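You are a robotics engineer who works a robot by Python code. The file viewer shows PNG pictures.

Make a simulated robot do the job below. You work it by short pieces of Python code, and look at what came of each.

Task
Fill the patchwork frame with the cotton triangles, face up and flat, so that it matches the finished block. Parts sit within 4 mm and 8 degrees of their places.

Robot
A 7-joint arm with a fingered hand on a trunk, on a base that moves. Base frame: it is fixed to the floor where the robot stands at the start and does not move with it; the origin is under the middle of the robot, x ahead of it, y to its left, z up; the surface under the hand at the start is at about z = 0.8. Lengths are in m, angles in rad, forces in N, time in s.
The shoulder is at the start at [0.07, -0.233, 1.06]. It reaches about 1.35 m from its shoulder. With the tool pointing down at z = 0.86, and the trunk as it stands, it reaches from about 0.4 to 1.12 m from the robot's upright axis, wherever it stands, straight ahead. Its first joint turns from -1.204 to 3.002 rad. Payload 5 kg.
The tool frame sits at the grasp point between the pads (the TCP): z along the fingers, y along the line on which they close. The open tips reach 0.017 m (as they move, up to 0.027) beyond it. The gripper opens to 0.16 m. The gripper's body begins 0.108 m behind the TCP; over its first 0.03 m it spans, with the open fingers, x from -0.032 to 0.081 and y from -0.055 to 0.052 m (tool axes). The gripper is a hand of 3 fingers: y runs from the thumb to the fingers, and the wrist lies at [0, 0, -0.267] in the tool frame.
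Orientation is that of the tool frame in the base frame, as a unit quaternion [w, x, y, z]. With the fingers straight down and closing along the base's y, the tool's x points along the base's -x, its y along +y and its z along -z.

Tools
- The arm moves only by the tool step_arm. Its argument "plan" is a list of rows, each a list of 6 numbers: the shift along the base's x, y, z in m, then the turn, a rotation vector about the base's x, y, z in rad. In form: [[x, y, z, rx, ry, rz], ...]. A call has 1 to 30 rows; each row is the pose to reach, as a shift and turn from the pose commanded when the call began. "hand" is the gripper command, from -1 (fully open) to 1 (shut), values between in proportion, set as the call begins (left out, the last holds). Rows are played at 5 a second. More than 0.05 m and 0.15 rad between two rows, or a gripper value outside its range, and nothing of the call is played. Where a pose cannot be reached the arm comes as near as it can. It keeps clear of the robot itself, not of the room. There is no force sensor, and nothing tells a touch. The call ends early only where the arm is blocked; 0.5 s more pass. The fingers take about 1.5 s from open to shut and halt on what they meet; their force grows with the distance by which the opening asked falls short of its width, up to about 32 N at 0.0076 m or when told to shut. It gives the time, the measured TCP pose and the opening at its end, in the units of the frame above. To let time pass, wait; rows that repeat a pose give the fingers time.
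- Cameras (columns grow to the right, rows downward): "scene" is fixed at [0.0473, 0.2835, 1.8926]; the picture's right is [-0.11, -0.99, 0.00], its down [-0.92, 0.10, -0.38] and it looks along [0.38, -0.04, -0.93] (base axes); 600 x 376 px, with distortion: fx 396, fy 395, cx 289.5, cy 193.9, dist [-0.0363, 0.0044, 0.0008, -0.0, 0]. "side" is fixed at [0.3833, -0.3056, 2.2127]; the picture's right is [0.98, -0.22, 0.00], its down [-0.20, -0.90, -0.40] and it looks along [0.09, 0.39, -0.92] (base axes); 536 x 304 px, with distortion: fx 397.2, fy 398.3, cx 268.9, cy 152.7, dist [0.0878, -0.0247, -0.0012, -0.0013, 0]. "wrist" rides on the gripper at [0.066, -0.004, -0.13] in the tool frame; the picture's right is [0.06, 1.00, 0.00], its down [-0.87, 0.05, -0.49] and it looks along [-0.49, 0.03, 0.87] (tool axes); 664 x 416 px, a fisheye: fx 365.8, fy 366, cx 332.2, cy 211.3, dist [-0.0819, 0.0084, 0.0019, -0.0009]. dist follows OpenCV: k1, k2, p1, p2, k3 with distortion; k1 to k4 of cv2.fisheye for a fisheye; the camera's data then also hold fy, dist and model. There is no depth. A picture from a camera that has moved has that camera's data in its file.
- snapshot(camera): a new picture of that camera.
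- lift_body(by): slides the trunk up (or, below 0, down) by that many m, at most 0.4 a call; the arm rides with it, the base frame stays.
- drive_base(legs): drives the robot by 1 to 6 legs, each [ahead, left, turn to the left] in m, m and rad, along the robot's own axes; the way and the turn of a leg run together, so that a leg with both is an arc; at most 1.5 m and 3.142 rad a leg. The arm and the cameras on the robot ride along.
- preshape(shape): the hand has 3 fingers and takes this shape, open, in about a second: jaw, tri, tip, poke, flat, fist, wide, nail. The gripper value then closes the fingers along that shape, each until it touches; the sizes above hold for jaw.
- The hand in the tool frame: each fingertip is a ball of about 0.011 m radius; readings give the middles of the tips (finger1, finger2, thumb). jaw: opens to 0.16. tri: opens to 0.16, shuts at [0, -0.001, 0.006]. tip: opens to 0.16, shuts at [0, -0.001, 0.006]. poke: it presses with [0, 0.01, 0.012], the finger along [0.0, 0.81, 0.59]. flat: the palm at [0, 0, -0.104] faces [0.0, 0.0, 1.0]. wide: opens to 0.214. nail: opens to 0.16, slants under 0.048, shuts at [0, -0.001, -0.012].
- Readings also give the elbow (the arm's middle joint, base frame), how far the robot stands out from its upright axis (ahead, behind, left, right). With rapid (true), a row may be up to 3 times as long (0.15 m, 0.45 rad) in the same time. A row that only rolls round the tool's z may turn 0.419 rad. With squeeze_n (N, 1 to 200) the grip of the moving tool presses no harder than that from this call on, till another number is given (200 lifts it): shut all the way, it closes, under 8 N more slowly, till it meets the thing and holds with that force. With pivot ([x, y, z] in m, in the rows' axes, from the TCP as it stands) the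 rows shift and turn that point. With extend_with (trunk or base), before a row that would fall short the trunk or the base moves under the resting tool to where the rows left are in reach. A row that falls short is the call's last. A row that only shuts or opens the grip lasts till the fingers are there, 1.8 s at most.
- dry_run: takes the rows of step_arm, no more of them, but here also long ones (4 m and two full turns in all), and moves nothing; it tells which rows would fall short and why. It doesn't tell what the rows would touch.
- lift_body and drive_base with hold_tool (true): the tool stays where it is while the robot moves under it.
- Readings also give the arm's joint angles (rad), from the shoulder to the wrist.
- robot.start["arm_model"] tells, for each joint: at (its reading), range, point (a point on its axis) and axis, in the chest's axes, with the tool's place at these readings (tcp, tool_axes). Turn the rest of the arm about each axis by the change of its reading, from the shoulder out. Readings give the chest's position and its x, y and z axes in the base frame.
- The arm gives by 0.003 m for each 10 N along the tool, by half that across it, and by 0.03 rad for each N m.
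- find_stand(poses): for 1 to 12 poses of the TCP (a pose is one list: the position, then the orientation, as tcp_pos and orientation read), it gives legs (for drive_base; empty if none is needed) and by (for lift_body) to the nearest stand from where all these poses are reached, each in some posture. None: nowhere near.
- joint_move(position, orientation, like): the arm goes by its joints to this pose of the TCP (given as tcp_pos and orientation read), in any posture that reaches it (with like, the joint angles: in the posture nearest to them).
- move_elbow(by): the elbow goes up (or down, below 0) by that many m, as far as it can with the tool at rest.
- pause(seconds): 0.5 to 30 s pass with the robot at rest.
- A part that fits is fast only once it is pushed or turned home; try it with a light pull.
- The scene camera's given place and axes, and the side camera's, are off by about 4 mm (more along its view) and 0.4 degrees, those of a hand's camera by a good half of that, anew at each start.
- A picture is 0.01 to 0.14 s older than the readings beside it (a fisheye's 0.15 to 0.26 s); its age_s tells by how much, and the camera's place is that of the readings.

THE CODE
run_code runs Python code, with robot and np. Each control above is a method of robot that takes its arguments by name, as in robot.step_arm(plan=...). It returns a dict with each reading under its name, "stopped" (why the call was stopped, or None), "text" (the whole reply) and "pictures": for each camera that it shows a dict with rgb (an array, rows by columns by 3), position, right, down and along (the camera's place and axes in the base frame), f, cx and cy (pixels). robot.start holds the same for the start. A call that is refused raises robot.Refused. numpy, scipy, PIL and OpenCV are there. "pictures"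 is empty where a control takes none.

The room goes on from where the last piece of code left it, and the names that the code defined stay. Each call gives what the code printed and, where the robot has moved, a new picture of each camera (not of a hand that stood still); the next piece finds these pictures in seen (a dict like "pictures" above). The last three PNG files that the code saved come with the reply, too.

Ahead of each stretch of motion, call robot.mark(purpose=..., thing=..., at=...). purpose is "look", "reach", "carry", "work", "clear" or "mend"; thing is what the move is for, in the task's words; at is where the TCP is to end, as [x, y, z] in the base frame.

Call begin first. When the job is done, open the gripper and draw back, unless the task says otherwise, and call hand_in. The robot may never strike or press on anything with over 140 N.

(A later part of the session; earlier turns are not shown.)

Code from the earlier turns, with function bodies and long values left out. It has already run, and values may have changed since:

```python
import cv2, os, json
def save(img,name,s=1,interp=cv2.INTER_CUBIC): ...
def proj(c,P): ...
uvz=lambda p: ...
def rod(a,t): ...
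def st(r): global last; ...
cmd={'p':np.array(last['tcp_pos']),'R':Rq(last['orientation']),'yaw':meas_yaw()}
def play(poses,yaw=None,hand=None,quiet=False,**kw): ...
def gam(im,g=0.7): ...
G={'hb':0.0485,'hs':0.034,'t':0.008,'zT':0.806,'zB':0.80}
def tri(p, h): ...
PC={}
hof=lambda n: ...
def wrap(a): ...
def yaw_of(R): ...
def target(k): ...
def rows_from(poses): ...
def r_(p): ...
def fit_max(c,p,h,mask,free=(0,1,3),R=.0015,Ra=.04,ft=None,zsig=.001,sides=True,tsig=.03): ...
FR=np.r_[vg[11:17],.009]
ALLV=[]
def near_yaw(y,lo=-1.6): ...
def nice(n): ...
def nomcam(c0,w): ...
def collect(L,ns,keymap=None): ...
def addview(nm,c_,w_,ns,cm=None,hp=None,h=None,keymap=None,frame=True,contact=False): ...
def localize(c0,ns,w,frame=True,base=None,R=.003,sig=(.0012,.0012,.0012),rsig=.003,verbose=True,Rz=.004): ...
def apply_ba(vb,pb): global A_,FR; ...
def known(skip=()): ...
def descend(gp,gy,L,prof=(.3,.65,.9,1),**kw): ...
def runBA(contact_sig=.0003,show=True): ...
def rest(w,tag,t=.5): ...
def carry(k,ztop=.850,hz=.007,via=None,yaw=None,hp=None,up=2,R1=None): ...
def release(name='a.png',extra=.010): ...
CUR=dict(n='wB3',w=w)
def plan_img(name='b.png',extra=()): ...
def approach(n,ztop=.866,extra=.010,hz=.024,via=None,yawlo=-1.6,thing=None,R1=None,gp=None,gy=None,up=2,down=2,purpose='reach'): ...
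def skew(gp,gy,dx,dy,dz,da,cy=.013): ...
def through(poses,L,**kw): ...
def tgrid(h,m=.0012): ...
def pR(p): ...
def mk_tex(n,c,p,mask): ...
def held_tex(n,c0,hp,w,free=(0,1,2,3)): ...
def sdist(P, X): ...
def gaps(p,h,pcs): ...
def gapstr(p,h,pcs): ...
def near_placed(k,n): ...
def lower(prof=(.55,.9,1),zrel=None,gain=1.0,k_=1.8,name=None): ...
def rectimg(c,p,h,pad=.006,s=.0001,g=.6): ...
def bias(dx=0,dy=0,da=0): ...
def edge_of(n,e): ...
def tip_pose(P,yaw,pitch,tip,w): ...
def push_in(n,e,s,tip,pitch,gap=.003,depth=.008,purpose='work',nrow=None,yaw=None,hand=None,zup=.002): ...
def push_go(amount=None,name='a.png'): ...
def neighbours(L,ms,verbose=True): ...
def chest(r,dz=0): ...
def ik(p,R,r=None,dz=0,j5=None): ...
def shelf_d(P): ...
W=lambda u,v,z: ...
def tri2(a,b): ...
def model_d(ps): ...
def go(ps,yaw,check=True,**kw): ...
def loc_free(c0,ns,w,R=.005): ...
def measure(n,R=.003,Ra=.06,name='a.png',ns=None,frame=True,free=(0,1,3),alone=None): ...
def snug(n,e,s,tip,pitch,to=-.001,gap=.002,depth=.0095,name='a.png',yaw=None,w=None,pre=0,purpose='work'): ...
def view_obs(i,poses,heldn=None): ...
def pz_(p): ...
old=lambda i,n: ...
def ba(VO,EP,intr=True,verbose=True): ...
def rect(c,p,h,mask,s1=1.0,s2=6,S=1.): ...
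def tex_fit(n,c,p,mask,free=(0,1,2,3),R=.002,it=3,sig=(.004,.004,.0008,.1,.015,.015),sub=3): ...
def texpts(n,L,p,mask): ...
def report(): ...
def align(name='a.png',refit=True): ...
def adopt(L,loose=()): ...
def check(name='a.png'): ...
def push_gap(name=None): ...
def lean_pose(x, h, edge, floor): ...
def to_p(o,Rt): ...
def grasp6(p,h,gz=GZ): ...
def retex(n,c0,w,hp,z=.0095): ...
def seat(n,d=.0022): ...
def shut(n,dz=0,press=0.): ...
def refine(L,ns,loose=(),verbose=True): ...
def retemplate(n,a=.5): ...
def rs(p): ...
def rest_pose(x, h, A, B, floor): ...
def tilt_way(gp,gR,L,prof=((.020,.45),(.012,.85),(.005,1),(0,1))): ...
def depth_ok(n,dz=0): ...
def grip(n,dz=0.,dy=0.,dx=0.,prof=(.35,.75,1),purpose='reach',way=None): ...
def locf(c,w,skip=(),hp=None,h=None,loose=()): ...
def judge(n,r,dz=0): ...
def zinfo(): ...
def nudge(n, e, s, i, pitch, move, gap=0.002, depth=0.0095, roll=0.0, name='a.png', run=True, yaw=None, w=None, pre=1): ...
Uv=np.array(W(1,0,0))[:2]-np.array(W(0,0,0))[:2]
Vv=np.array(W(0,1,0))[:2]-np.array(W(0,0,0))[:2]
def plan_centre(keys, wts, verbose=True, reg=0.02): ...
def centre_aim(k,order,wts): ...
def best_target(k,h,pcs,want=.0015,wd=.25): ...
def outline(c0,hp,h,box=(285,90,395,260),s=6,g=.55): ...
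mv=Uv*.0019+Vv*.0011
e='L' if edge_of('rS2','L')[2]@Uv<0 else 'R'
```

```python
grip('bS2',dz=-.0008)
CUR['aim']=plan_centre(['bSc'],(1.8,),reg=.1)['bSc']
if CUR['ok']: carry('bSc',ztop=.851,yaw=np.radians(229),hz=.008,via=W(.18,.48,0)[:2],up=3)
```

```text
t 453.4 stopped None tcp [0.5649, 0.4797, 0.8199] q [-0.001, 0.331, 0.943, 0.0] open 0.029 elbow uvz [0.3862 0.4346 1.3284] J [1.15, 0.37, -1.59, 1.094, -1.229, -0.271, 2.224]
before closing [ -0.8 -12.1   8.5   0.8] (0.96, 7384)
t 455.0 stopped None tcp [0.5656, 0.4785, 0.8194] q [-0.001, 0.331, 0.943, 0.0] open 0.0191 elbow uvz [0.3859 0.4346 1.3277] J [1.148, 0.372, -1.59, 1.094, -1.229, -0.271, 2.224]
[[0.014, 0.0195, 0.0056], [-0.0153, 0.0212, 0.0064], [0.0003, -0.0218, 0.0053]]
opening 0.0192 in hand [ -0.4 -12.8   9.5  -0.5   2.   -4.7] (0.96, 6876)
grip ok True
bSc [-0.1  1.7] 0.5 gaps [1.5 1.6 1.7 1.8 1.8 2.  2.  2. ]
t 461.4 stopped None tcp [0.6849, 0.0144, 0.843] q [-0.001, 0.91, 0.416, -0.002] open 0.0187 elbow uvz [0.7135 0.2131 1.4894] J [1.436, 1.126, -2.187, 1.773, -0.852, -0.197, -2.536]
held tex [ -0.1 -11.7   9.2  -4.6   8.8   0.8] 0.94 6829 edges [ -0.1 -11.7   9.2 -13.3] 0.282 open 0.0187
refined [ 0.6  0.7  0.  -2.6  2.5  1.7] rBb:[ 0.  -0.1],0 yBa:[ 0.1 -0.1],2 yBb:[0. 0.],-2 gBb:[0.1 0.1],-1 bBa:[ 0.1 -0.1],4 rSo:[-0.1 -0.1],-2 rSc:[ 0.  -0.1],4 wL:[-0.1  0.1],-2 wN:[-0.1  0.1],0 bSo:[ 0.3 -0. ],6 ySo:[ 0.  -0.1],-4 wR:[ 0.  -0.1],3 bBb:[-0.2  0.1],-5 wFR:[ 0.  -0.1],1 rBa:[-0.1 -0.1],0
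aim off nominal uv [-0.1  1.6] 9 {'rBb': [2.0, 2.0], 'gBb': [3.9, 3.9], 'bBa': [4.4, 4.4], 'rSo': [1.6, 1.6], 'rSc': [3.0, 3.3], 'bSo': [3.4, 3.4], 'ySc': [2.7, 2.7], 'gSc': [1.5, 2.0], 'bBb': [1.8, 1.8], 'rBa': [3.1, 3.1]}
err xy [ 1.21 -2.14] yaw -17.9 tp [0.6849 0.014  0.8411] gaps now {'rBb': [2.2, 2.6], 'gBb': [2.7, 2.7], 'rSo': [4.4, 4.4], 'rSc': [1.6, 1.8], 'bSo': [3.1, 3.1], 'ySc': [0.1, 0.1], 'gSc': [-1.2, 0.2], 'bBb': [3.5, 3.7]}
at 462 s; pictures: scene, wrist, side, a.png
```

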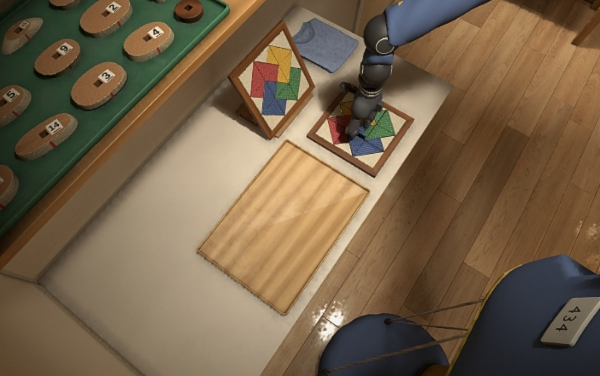

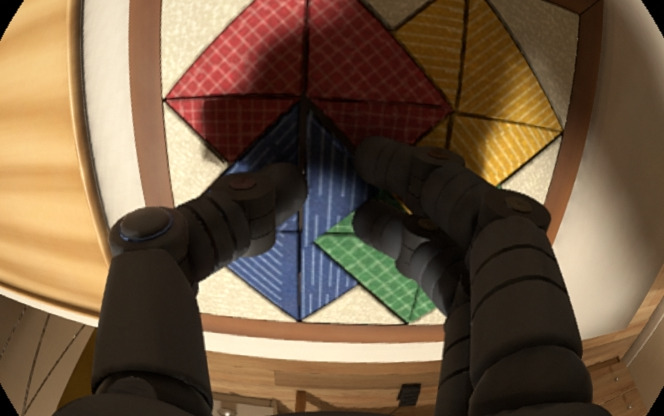

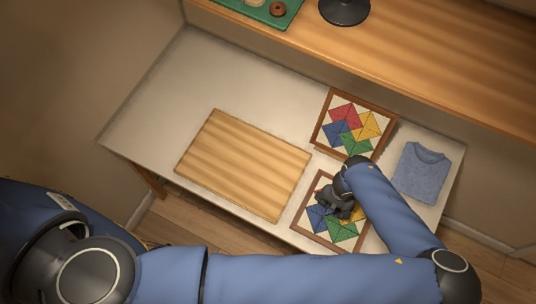

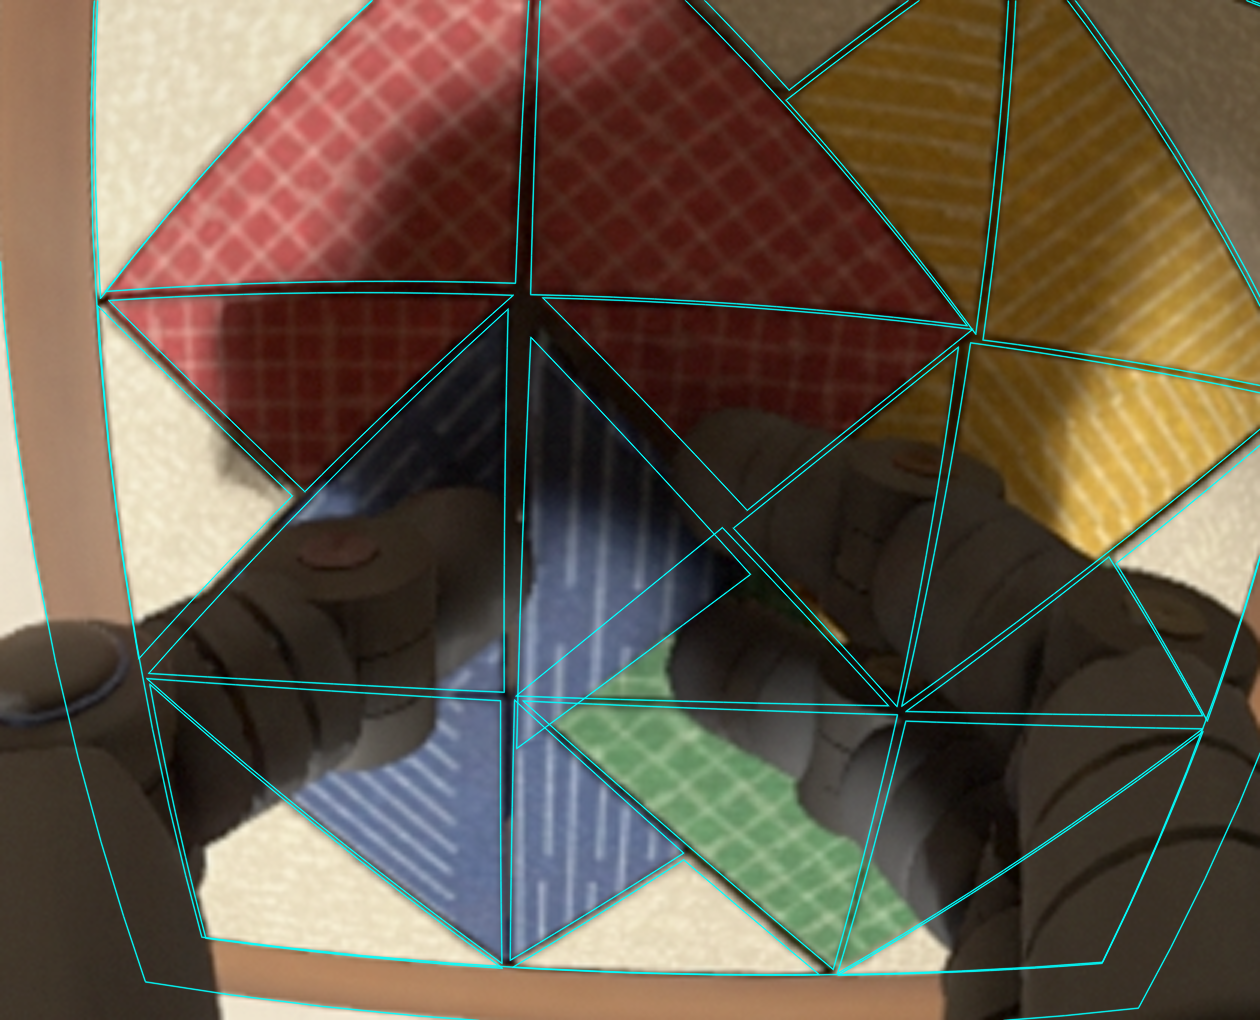

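```python
bias(0,0);lower(gain=1.0,zrel=.8342)
if CUR['mingap']>.0010 and CUR['worst']<.0012: release(extra=.009)
```

```text
t 462.7 stopped None tcp [0.683, 0.0173, 0.8363] q [-0.001, 0.906, 0.423, -0.002] open 0.0187 elbow uvz [0.7116 0.2162 1.4833] J [1.424, 1.114, -2.189, 1.765, -0.841, -0.199, -2.552]
held tex [ -0.3 -11.7   9.5  -5.1   6.7  -5.5] 0.94 6808 edges [  0.  -11.2   9.2   7.1] 0.291 open 0.0187
refined [ 0.6  0.7 -0.  -3.   2.2  1.5] rBb:[ 0.  -0.1],1 yBa:[ 0.1 -0.1],3 yBb:[ 0. -0.],-1 gBb:[0.  0.1],-2 bBa:[ 0.1 -0.1],3 rSo:[-0.2 -0.1],0 rSc:[-0.  -0.2],2 wL:[-0.1  0.1],-3 wN:[-0.1  0.2],0 bSo:[ 0.3 -0. ],6 ySo:[ 0.  -0.1],-1 wR:[ 0.1 -0.1],5 wFR:[ 0.  -0.1],-1 rBa:[-0.1 -0.1],0
aim off nominal uv [-0.1  1.6] 9 {'rBb': [2.0, 2.0], 'gBb': [3.9, 3.9], 'bBa': [4.4, 4.4], 'rSo': [1.6, 1.6], 'rSc': [3.0, 3.2], 'bSo': [3.4, 3.4], 'ySc': [2.7, 2.7], 'gSc': [1.5, 2.0], 'bBb': [1.8, 1.8], 'rBa': [3.1, 3.1]}
err xy [-1.21  0.74] yaw -0.8 tp [0.6827 0.0172 0.8337] gaps now {'rBb': [3.1, 3.3], 'gBb': [4.5, 4.5], 'bBa': [3.6, 3.6], 'rSo': [0.8, 1.4], 'rSc': [4.1, 4.4], 'bSo': [3.6, 3.6], 'ySc': [3.6, 3.6], 'gSc': [2.3, 2.3], 'bBb': [0.4, 0.4], 'rBa': [3.2, 3.3]}
worst corner mm 1.44 min gap 0.36
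at 463 s; pictures: scene, wrist, side
```

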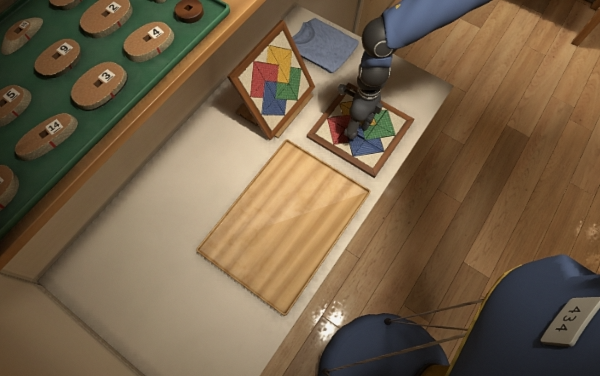

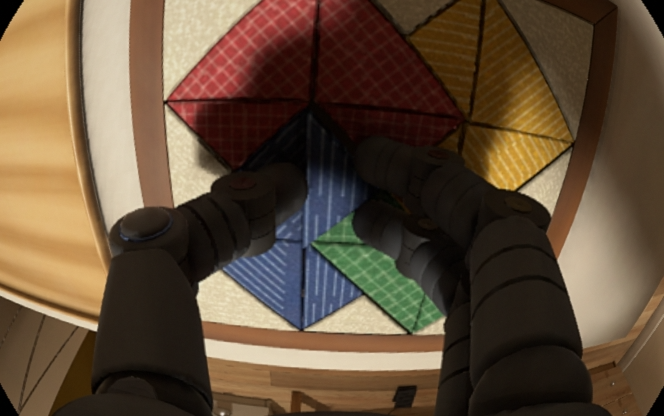

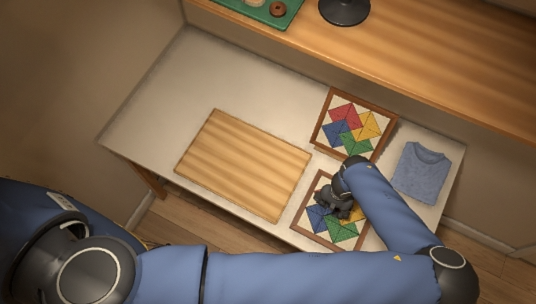

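```python
lower(gain=.95,prof=(1,),zrel=.8335)
if CUR['mingap']>.0009 and CUR['worst']<.0012: release(extra=.009)
```

```text
t 463.7 stopped None tcp [0.6836, 0.017, 0.8335] q [-0.001, 0.904, 0.427, -0.001] open 0.0187 elbow uvz [0.7132 0.2167 1.4843] J [1.424, 1.115, -2.189, 1.761, -0.84, -0.195, -2.562]
held tex [ -0.2 -11.8   9.4  -6.6   4.2  -5.1] 0.95 6804 edges [ -0.1 -11.5   9.2 -11.7] 0.293 open 0.0187
refined [ 0.7  0.6 -0.  -2.1  2.5  2.5] rBb:[ 0.  -0.1],1 yBa:[ 0.1 -0.1],1 yBb:[ 0. -0.],-2 gBb:[-0.1  0.1],-4 bBa:[ 0.2 -0. ],3 rSo:[-0.2 -0.1],0 rSc:[-0.  -0.2],3 wL:[-0.1  0.1],-3 wN:[-0.1  0.2],-3 bSo:[ 0.3 -0. ],6 ySo:[ 0.  -0.1],-3 wR:[ 0.  -0.1],4 wFR:[ 0.  -0.1],1 rBa:[-0.1 -0.1],0
aim off nominal uv [-0.1  1.6] 9 {'rBb': [2.0, 2.0], 'gBb': [3.9, 3.9], 'bBa': [4.4, 4.4], 'rSo': [1.6, 1.6], 'rSc': [3.0, 3.3], 'bSo': [3.4, 3.4], 'ySc': [2.7, 2.7], 'gSc': [1.5, 2.0], 'bBb': [1.8, 1.8], 'rBa': [3.1, 3.1]}
err xy [-0.1  -0.35] yaw 6.3 tp [0.6839 0.0161 0.8332] gaps now {'rBb': [2.3, 2.3], 'gBb': [3.4, 3.4], 'bBa': [4.4, 4.4], 'rSo': [1.8, 1.8], 'rSc': [3.2, 3.3], 'bSo': [3.1, 3.1], 'ySc': [2.5, 2.5], 'gSc': [1.3, 1.5], 'bBb': [1.7, 1.8], 'rBa': [3.4, 3.4]}
worst corner mm 0.49 min gap 1.26
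t 465.4 stopped None tcp [0.6836, 0.0172, 0.8334] q [-0.001, 0.904, 0.427, -0.001] open 0.0271 elbow uvz [0.7113 0.2161 1.4857] J [1.424, 1.114, -2.189, 1.761, -0.84, -0.195, -2.564]
refined [ 0.7  0.7 -0.  -2.7  2.6  2.3] rBb:[ 0.  -0.1],1 yBa:[ 0.1 -0.1],2 yBb:[-0. -0.],-2 gBb:[-0.   0.1],-2 bBa:[0.1 0. ],3 rSo:[-0.2 -0.1],0 rSc:[ 0.  -0.2],2 wL:[-0.1  0.1],-4 wN:[-0.2  0.1],-3 bSo:[ 0.3 -0. ],6 gSc:[-0.1  0.1],5 ySo:[ 0.  -0.1],-1 wR:[ 0.  -0.1],4 bBb:[-0.  0.],-1 wFR:[ 0.  -0.1],-1 rBa:[-0.1 -0.1],0
tex 0.96 edges-tex [ 0.8 -0.  -3.8] 0.35 corner heights [0.7 0.1 0.5] 0.96 FLAT
placed bSc err uv [0.  1.7] 30.1 slide in tool axes [ 0.07 -0.05] 14.6 gaps {'rBb': [2.6, 2.6], 'gBb': [3.3, 3.3], 'rSo': [1.4, 1.6], 'rSc': [2.9, 3.5], 'bSo': [3.4, 3.4], 'ySc': [2.9, 3.0], 'gSc': [1.3, 1.7], 'bBb': [1.2, 1.4], 'rBa': [3.4, 3.4]}
at 465 s; pictures: scene, wrist, side, a.png
```

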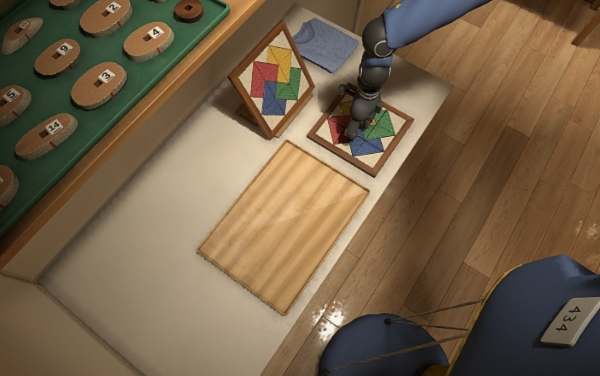

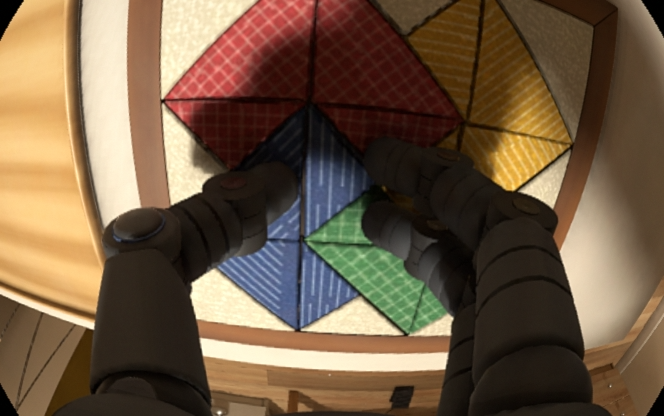

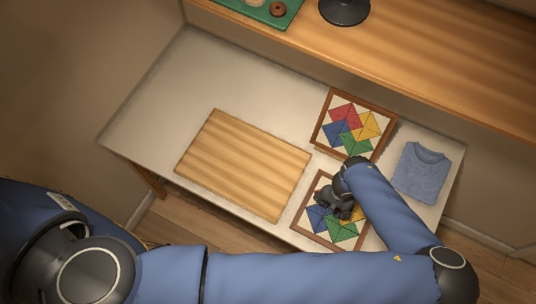

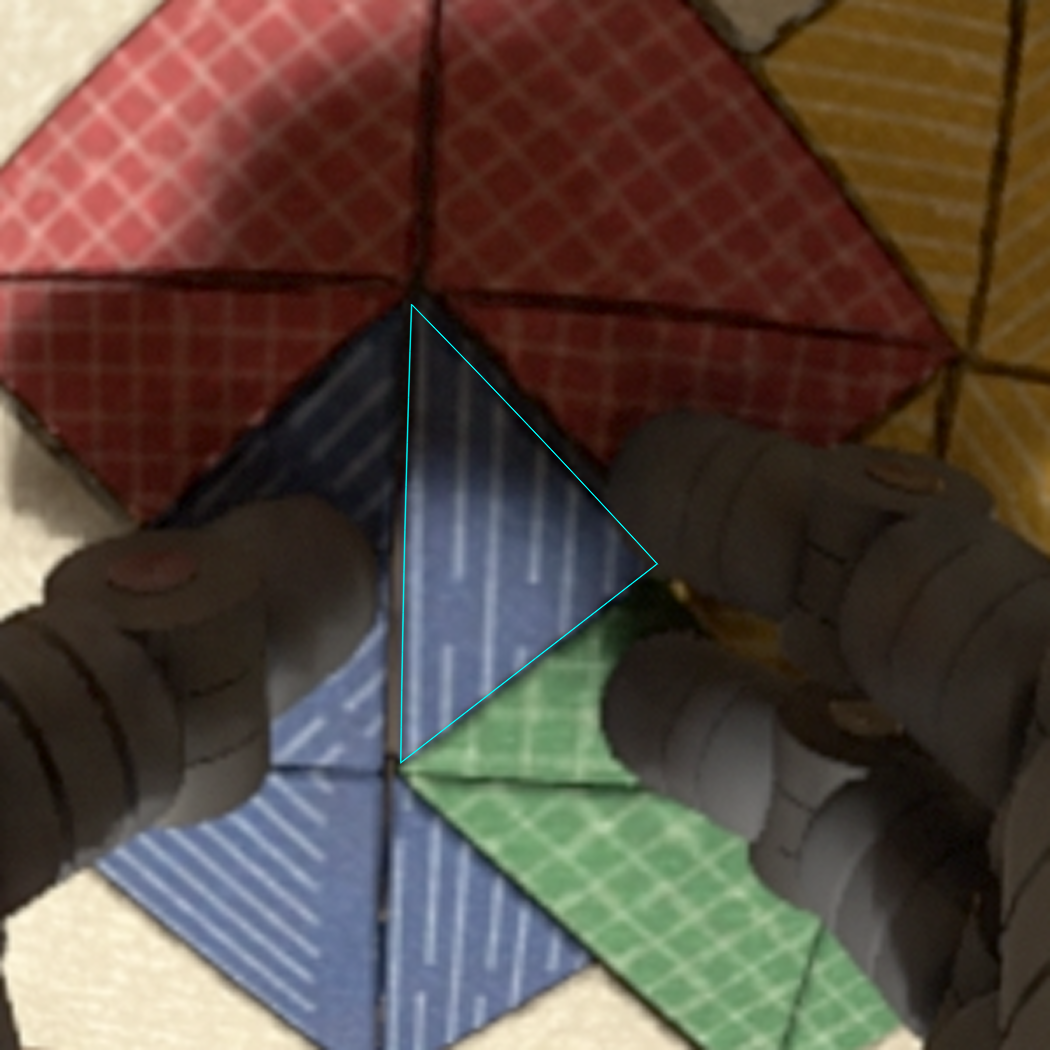

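```python
CUR['aim']=None;p0=cmd['p'].copy();pe=np.r_[FR[:2]-Vv*.012,.895]
robot.mark(purpose='clear',thing='patchwork frame',at=pe.tolist())
play([(p0+[0,0,.008],cmd['R']),(p0+[0,0,.022],cmd['R'])]);p1=cmd['p'].copy()
play([(p1+(pe-p1)*s,cmd['R']) for s in (.25,.5,.75,.92,1)],hand=-1)
CUR['w']=.16;c=rest(.16,'final',1.0);print(last['opening'])
save(cv2.resize(gam(c['rgb'][0:380,110:560],.7),None,fx=3,fy=3,interpolation=cv2.INTER_CUBIC),'a.png')
```

```text
t 466.4 stopped None tcp [0.6833, 0.0159, 0.8572] q [-0.001, 0.904, 0.427, -0.001] open 0.0271 elbow uvz [0.717  0.2049 1.4956] J [1.452, 1.136, -2.176, 1.792, -0.878, -0.195, -2.553]
t 467.8 stopped None tcp [0.6917, -0.0087, 0.897] q [-0.002, 0.904, 0.427, -0.001] open 0.1583 elbow uvz [0.734  0.1687 1.5154] J [1.51, 1.218, -2.161, 1.85, -0.948, -0.19, -2.578]
0.1584
at 469 s; pictures: scene, wrist, side, a.png
```

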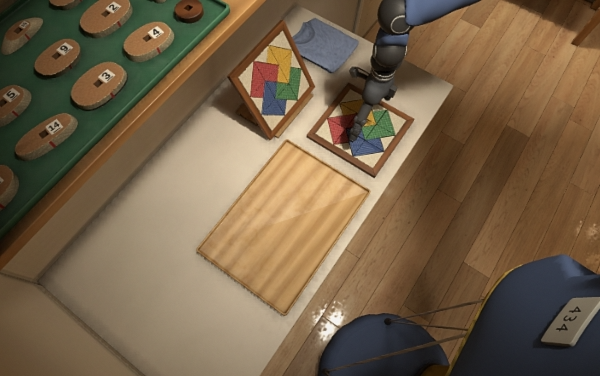

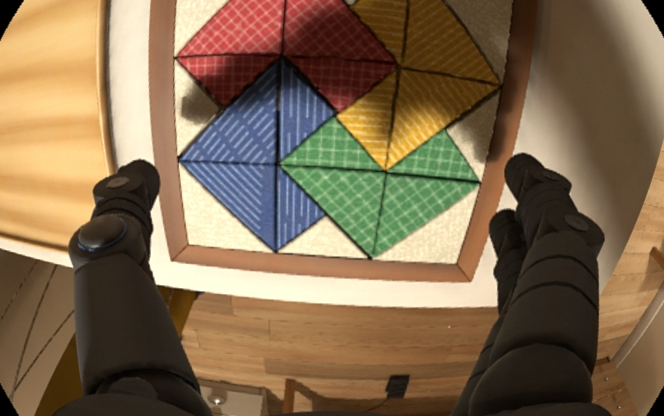

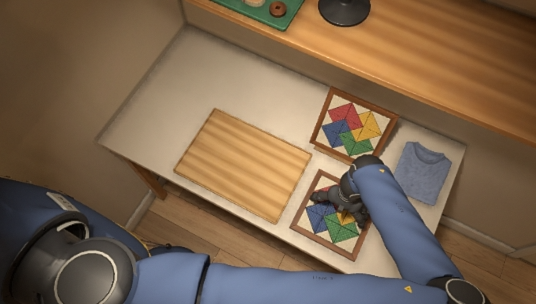

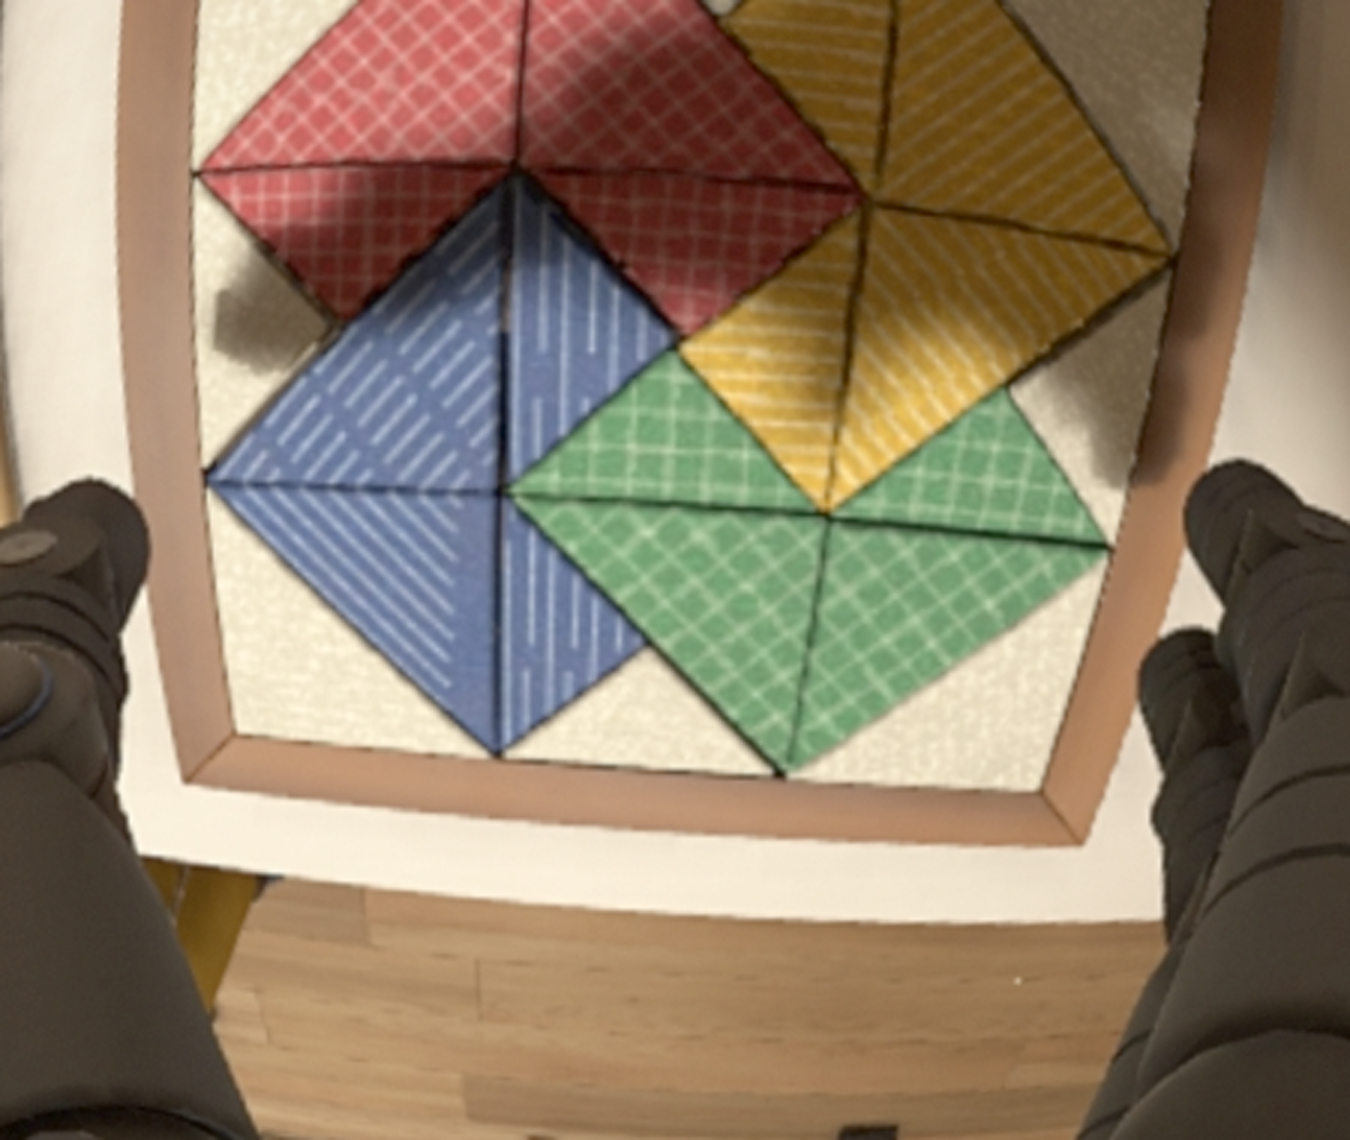

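```python
L=locf(c,.16);print(L['tp']);rows=[]
for n,v_ in PC.items():
    h=hof(n);k=v_['in'];tg=target(k);p=L['seen'].get(n,v_['p']);d=uvz(tri(p,h).mean(0)-tri(tg,h).mean(0))[:2]*1e3
    pe,e,cn=fit_max(L,p,h,L['base'],R=.0012,Ra=.02,sides=False);de=uvz(tri(pe,h).mean(0)-tri(tg,h).mean(0))[:2]*1e3
    hh=None
    if n in L['seen']:
        p6,c6,_=tex_fit(n,L,p,L['base'],free=(0,1,2,3,4,5),R=.0004,sig=(.004,.004,.006,.1,.15,.15),it=6);hh=np.round((tri(p6,h)[:,2]-G['zF'])*1e3,1)
    print(k,'seen' if n in L['seen'] else 'old ',np.round(d,1),'|',round(np.linalg.norm(d),1),'mm',round(np.degrees(wrap(p[3]-tg[3])),1),'deg; edges',np.round(de,1),'heights',hh)
S=4000;g=(np.arange(1000)-499.5)/S;X,Y=np.meshgrid(g,-g);Rz=rod(np.array([0,0,1.]),FR[2])[:2,:2];P=np.stack([X,Y],-1)@Rz.T+FR[:2];P=np.dstack([P,np.full(X.shape,G['zF'])])
uv=proj(L,P.reshape(-1,3)).reshape(1000,1000,2).astype(np.float32);im=cv2.remap(gam(L['rgb'],.7),uv[...,0],uv[...,1],cv2.INTER_CUBIC)
tr=lambda P:np.round((((np.asarray(P)[...,:2]-FR[:2])@Rz)*[S,-S]+499.5)*16).astype(np.int32)
for n,v_ in PC.items(): cv2.polylines(im,[tr(tri(target(v_['in']),hof(n)))],True,(0,255,255),1,cv2.LINE_AA,4)
save(im,'a.png')
s=seen['side']['rgb'];sc=seen['scene']['rgb']
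save(np.hstack([cv2.resize(gam(s[80:270,280:410],.8),None,fx=5,fy=5,interpolation=cv2.INTER_CUBIC),cv2.resize(gam(sc[0:190,220:420],.8),None,fx=5,fy=5,interpolation=cv2.INTER_CUBIC)]),'b.png')
```

```text
refined [ 0.3  0.2 -0.  -0.4  1.7 -0.6] rBb:[ 0.  -0.1],0 yBa:[ 0.1 -0. ],2 yBb:[-0. -0.],1 gBb:[0.1 0. ],-1 bBa:[ 0.1 -0. ],1 rSo:[-0.1 -0.1],-1 rSc:[ 0.  -0.1],1 wN:[-0.1  0.1],0 bSo:[0.3 0. ],7 ySc:[ 0.  -0.2],-1 gSo:[-0.1 -0. ],0 gSc:[-0. -0.],1 wNR:[-0.1  0. ],0 ySo:[ 0.  -0.1],1 bSc:[ 0. -0.],0 gBa:[-0.1  0. ],-1 bBb:[-0.1  0. ],0 wFR:[0. 0.],0 rBa:[-0.1 -0. ],1
[ 0.6904996  -0.00909067  0.89575004]
rBb seen [0.7 0.7] | 1.0 mm 0.9 deg; edges [0.5 1.6] heights [ 0.6 -0.4 -2.1]
yBa seen [ 1.2 -0.2] | 1.2 mm 0.7 deg; edges [ 1.4 -1.6] heights [-0.3  0.2 -0.8]
yBb seen [-0.6  0.4] | 0.7 mm 0.2 deg; edges [0.1 1.9] heights [2.3 1.2 1. ]
gBb seen [0.9 1.1] | 1.4 mm 0.3 deg; edges [1. 1.] heights [0.3 0.  0.2]
bBa seen [-0.5  0.5] | 0.7 mm 0.1 deg; edges [-0.7 -0.5] heights [1.7 1.5 0.9]
rSo seen [1.  1.8] | 2.1 mm -0.1 deg; edges [0.7 3. ] heights [2.1 1.8 1.9]
rSc seen [2.1 2. ] | 2.9 mm 0.8 deg; edges [2.8 1. ] heights [-0.   0.4 -0.1]
wL old  [-0.2  2.1] | 2.1 mm -0.2 deg; edges [0.2 1. ] heights None
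wN seen [-0.9  0.6] | 1.1 mm 0.0 deg; edges [-0.3  1.3] heights [ 0.5 -0.5  0.1]
bSo seen [0.  1.6] | 1.6 mm -0.4 deg; edges [0.7 0.7] heights [-0.6 -0.9 -1.3]
ySc seen [-0.3 -0. ] | 0.3 mm 0.9 deg; edges [-0.5  0.1] heights [-1.1 -0.5 -1.6]
gSo seen [-0.5  0.8] | 0.9 mm 0.8 deg; edges [-0.9  1.7] heights [-1.  -1.8 -0.2]
gSc seen [-0.7  0.7] | 1.0 mm 1.3 deg; edges [0.4 1.4] heights [ 0.4 -0.2 -0.4]
wNR seen [0.2 0. ] | 0.2 mm -0.2 deg; edges [-0.5  0. ] heights [0.2 0.1 0.8]
ySo seen [ 1.3 -0.7] | 1.5 mm 0.9 deg; edges [0.8 0.4] heights [-4.6  2.6 -0.5]
bSc seen [0.1 1.7] | 1.7 mm 1.7 deg; edges [0.8 0.2] heights [1.8 0.3 0.2]
wF old  [ 2.3 -0.4] | 2.3 mm 0.7 deg; edges [ 2.3 -0.4] heights None
wR old  [ 0.1 -1.1] | 1.1 mm 0.7 deg; edges [-0.2 -0.8] heights None
gBa seen [ 0.9 -0.3] | 0.9 mm -0.2 deg; edges [1.4 0.2] heights [0.3 0.3 0.3]
bBb seen [-0.3  0.3] | 0.4 mm 0.5 deg; edges [-0.3  0.6] heights [-0.2 -0.6 -0.4]
wFR seen [-0.   0.5] | 0.5 mm 0.5 deg; edges [-0.2 -2. ] heights [-1.1 -2.  -0.6]
wFL old  [ 0.1 -0. ] | 0.1 mm 0.3 deg; edges [-0.  -0.2] heights None
wNL old  [0.5 0.1] | 0.5 mm -0.3 deg; edges [0.1 0.3] heights None
rBa seen [0.3 2. ] | 2.0 mm 0.1 deg; edges [0.1 1.8] heights [-0.5 -1.7  0.1]
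at 469 s; pictures: a.png, b.png
```

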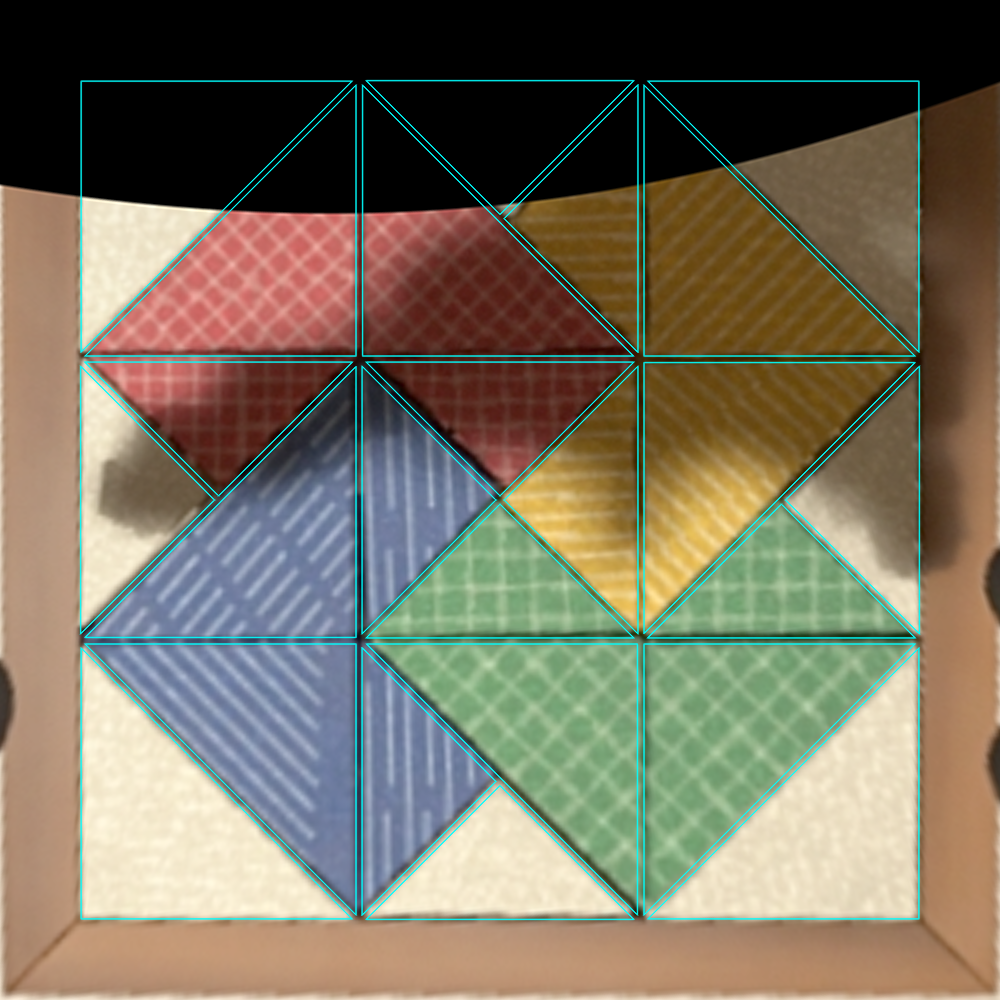

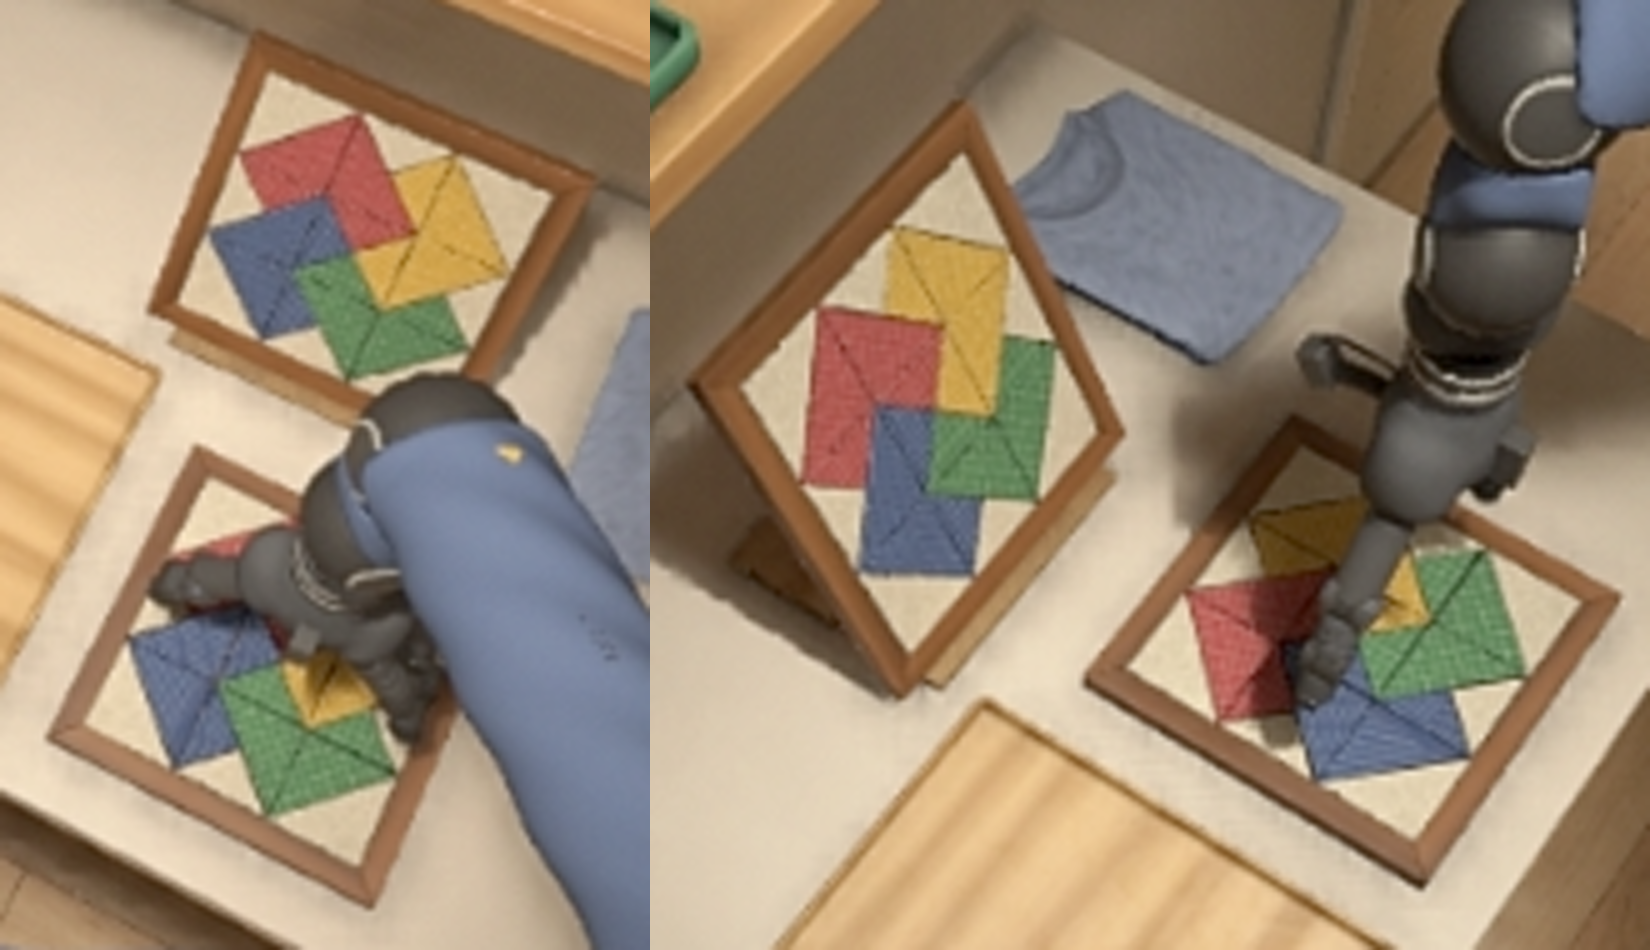

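```python
cr_=[c_ for c_ in ALLV if c_['tag'] in('released','pushed')][-3:]
for c_ in cr_[1:]:
    keep=dict(cmd);cmd['p'],cmd['R']=c_['cmd'];cmd['yaw']=yaw_of(cmd['R'].as_matrix())
    try:
        L2=locf(c_,c_['w'],('bS2',))
        for n,v_ in PC.items():
            if v_['in'] in('rBa','rBb','ySo','yBa','wF','wFR','wR','wL','rSc') and n in L2['seen']:
                p6,c6,cn=tex_fit(n,L2,L2['seen'][n],L2['base'],free=(0,1,2,3,4,5),R=.0004,sig=(.004,.004,.006,.1,.15,.15),it=6);print('  ',v_['in'],np.round((tri(p6,hof(n))[:,2]-G['zF'])*1e3,1),c6,cn)
    finally: cmd.update(keep)
p0=cmd['p'].copy();pe=p0+np.r_[-Vv*.16+Uv*.03,.08];ps=[(p0+(pe-p0)*s,cmd['R']) for s in (.1,.28,.5,.72,.9,1)]
t=robot.dry_run(plan=rows_from(ps))['text'];print(t)
if t.startswith('every'):
    robot.mark(purpose='clear',thing='patchwork frame',at=pe.tolist());play(ps)
    sc=robot.snapshot(camera='scene')['pictures']['scene']['rgb'];s=robot.snapshot(camera='side')['pictures']['side']['rgb']
    save(np.hstack([cv2.resize(gam(s[80:270,280:410],.8),None,fx=5,fy=5,interpolation=cv2.INTER_CUBIC),cv2.resize(gam(sc[0:190,220:420],.8),None,fx=5,fy=5,interpolation=cv2.INTER_CUBIC)]),'b.png')
```

```text
refined [ 0.8 -0.8  0.1  3.4  4.7 -1.1] rBb:[0. 0.],0 yBa:[0.1 0.1],2 yBb:[-0.1  0. ],0 gBb:[ 0.2 -0. ],0 bBa:[0.1 0.1],2 rSc:[0. 0.],-1 wL:[0.1 0.1],1 ySc:[ 0.  -0.1],-3 gSo:[-0.1  0. ],-3 gSc:[-0.  0.],0 wNR:[-0.1 -0.1],0 ySo:[0. 0.],0 wF:[0.  0.1],1 gBa:[-0. -0.],1 bBb:[0. 0.],0 wFR:[0.  0.2],-1
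   rBb [-0.5 -0.2  0. ] 0.92 13839
   yBa [-0.2  0.3  0.2] 0.91 11197
   rSc [ 0.2 -0.3 -0.2] 0.9 6063
   wL [ 0.2  0.2 -0.1] 0.69 7425
   ySo [-0.4 -0.7  0. ] 0.93 7503
   wF [-0.4 -0.7 -0.1] 0.7 7493
refined [ 0.7  0.7 -0.  -2.7  2.4  2.3] rBb:[ 0.  -0.1],0 yBa:[ 0.1 -0.1],1 yBb:[-0. -0.],-2 gBb:[-0.   0.1],-1 bBa:[ 0.1 -0. ],1 rSo:[-0.1 -0.1],0 rSc:[-0.  -0.1],-1 wL:[-0.1  0. ],-4 wN:[-0.1  0.1],-3 bSo:[ 0.2 -0. ],4 gSc:[-0.1  0.1],5 ySo:[ 0.  -0.1],-2 wR:[ 0.  -0.1],5 bBb:[-0.1 -0. ],-1 wFR:[ 0.  -0.1],0 rBa:[-0.1 -0.1],0
   rBb [-0.3 -0.1 -0.2] 0.94 15107
   yBa [ 0.1  0.2 -0. ] 0.94 16449
   rSc [-0.6  0.5  1.4] 0.87 4577
   wL [0.9 1.  0.2] 0.65 5256
   ySo [-1.  -0.5  0.1] 0.92 7328
   wR [-3.6 -3.9 -0.3] 0.5 3317
   wFR [-0.5 -0.7 -0.3] 0.76 15983
   rBa [ 0.  -2.   0.3] 0.93 14759
every row is in reach
fingertips at the last pose, as now bent (base frame): [[0.688, -0.196, 0.971], [0.669, -0.219, 0.971], [0.538, -0.091, 0.972]]
t 471.1 stopped None tcp [0.6082, -0.1514, 0.9775] q [0.001, 0.905, 0.426, -0.002] open 0.1584 elbow uvz [ 0.7819 -0.0231  1.5294] J [1.548, 1.578, -2.084, 2.169, -1.119, -0.297, -2.632]
at 471 s; pictures: scene, wrist, side, b.png
```

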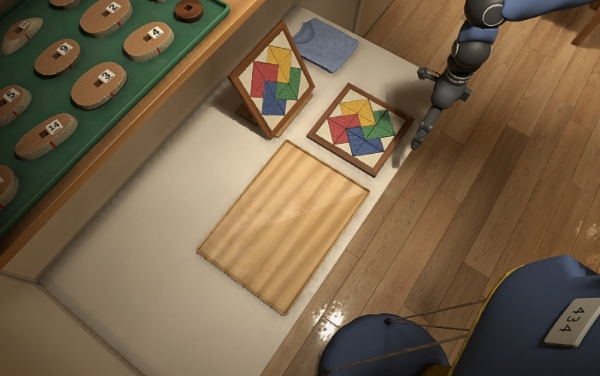

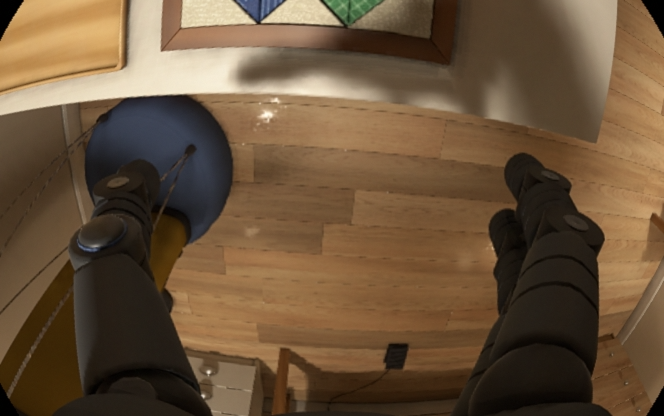

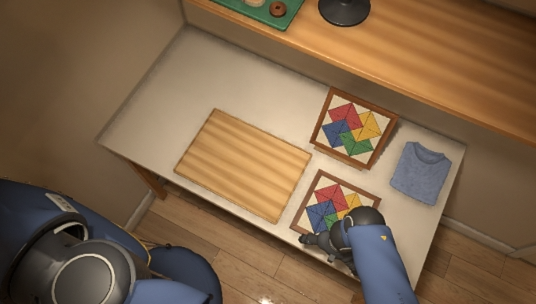

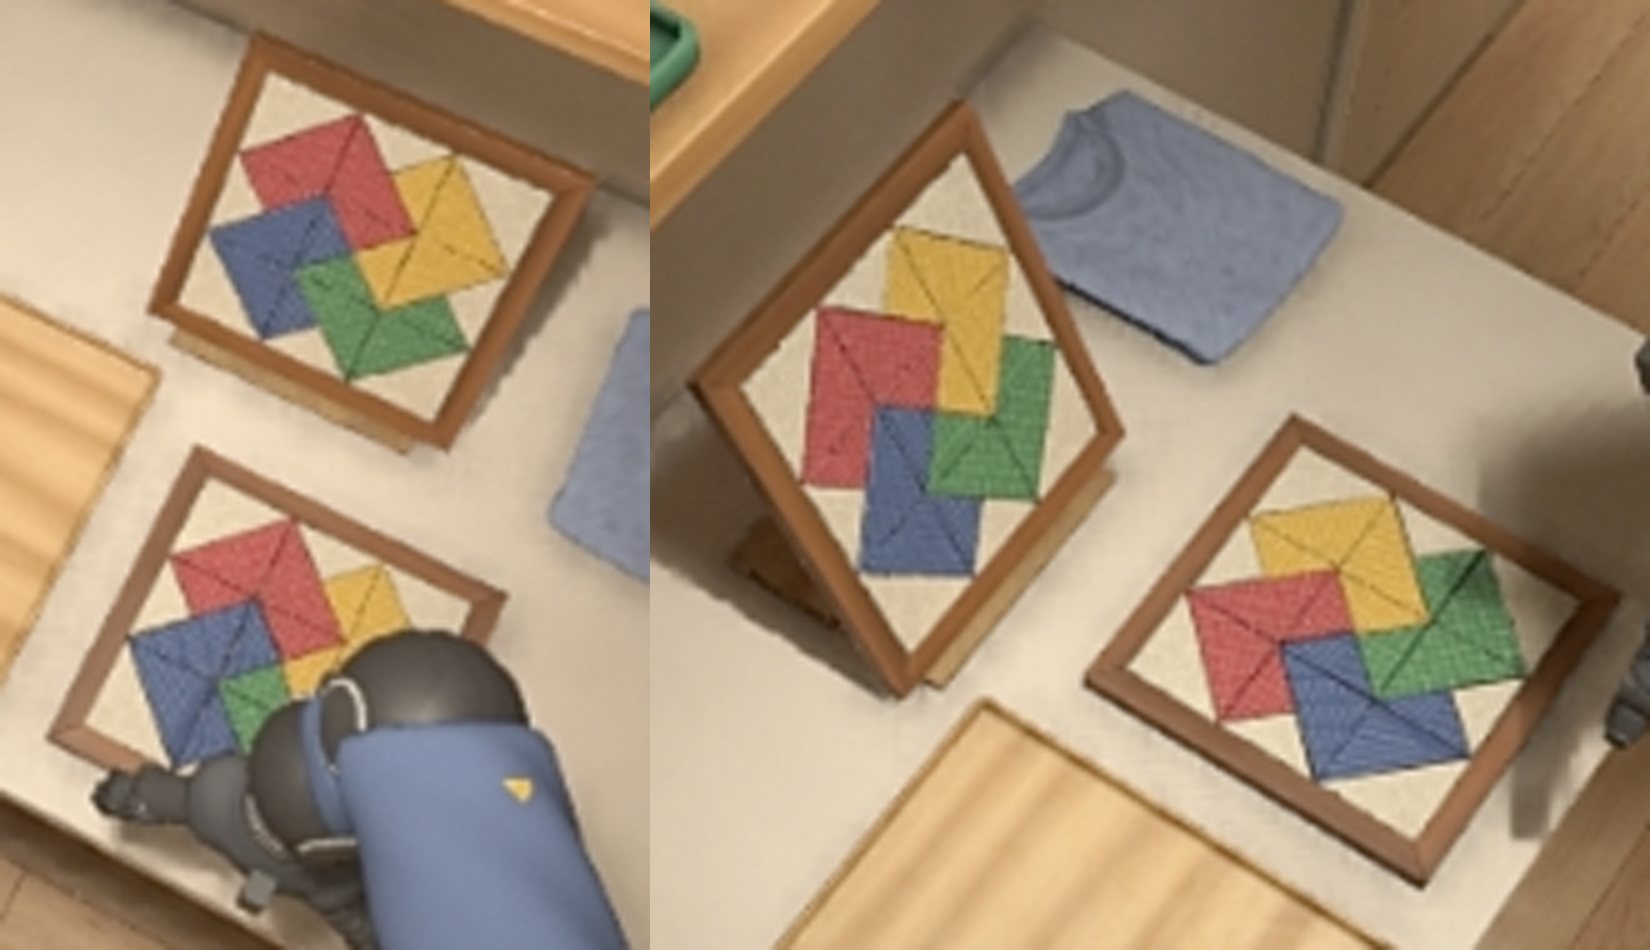

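Request:
hand_in()

```text
Handed in.
```

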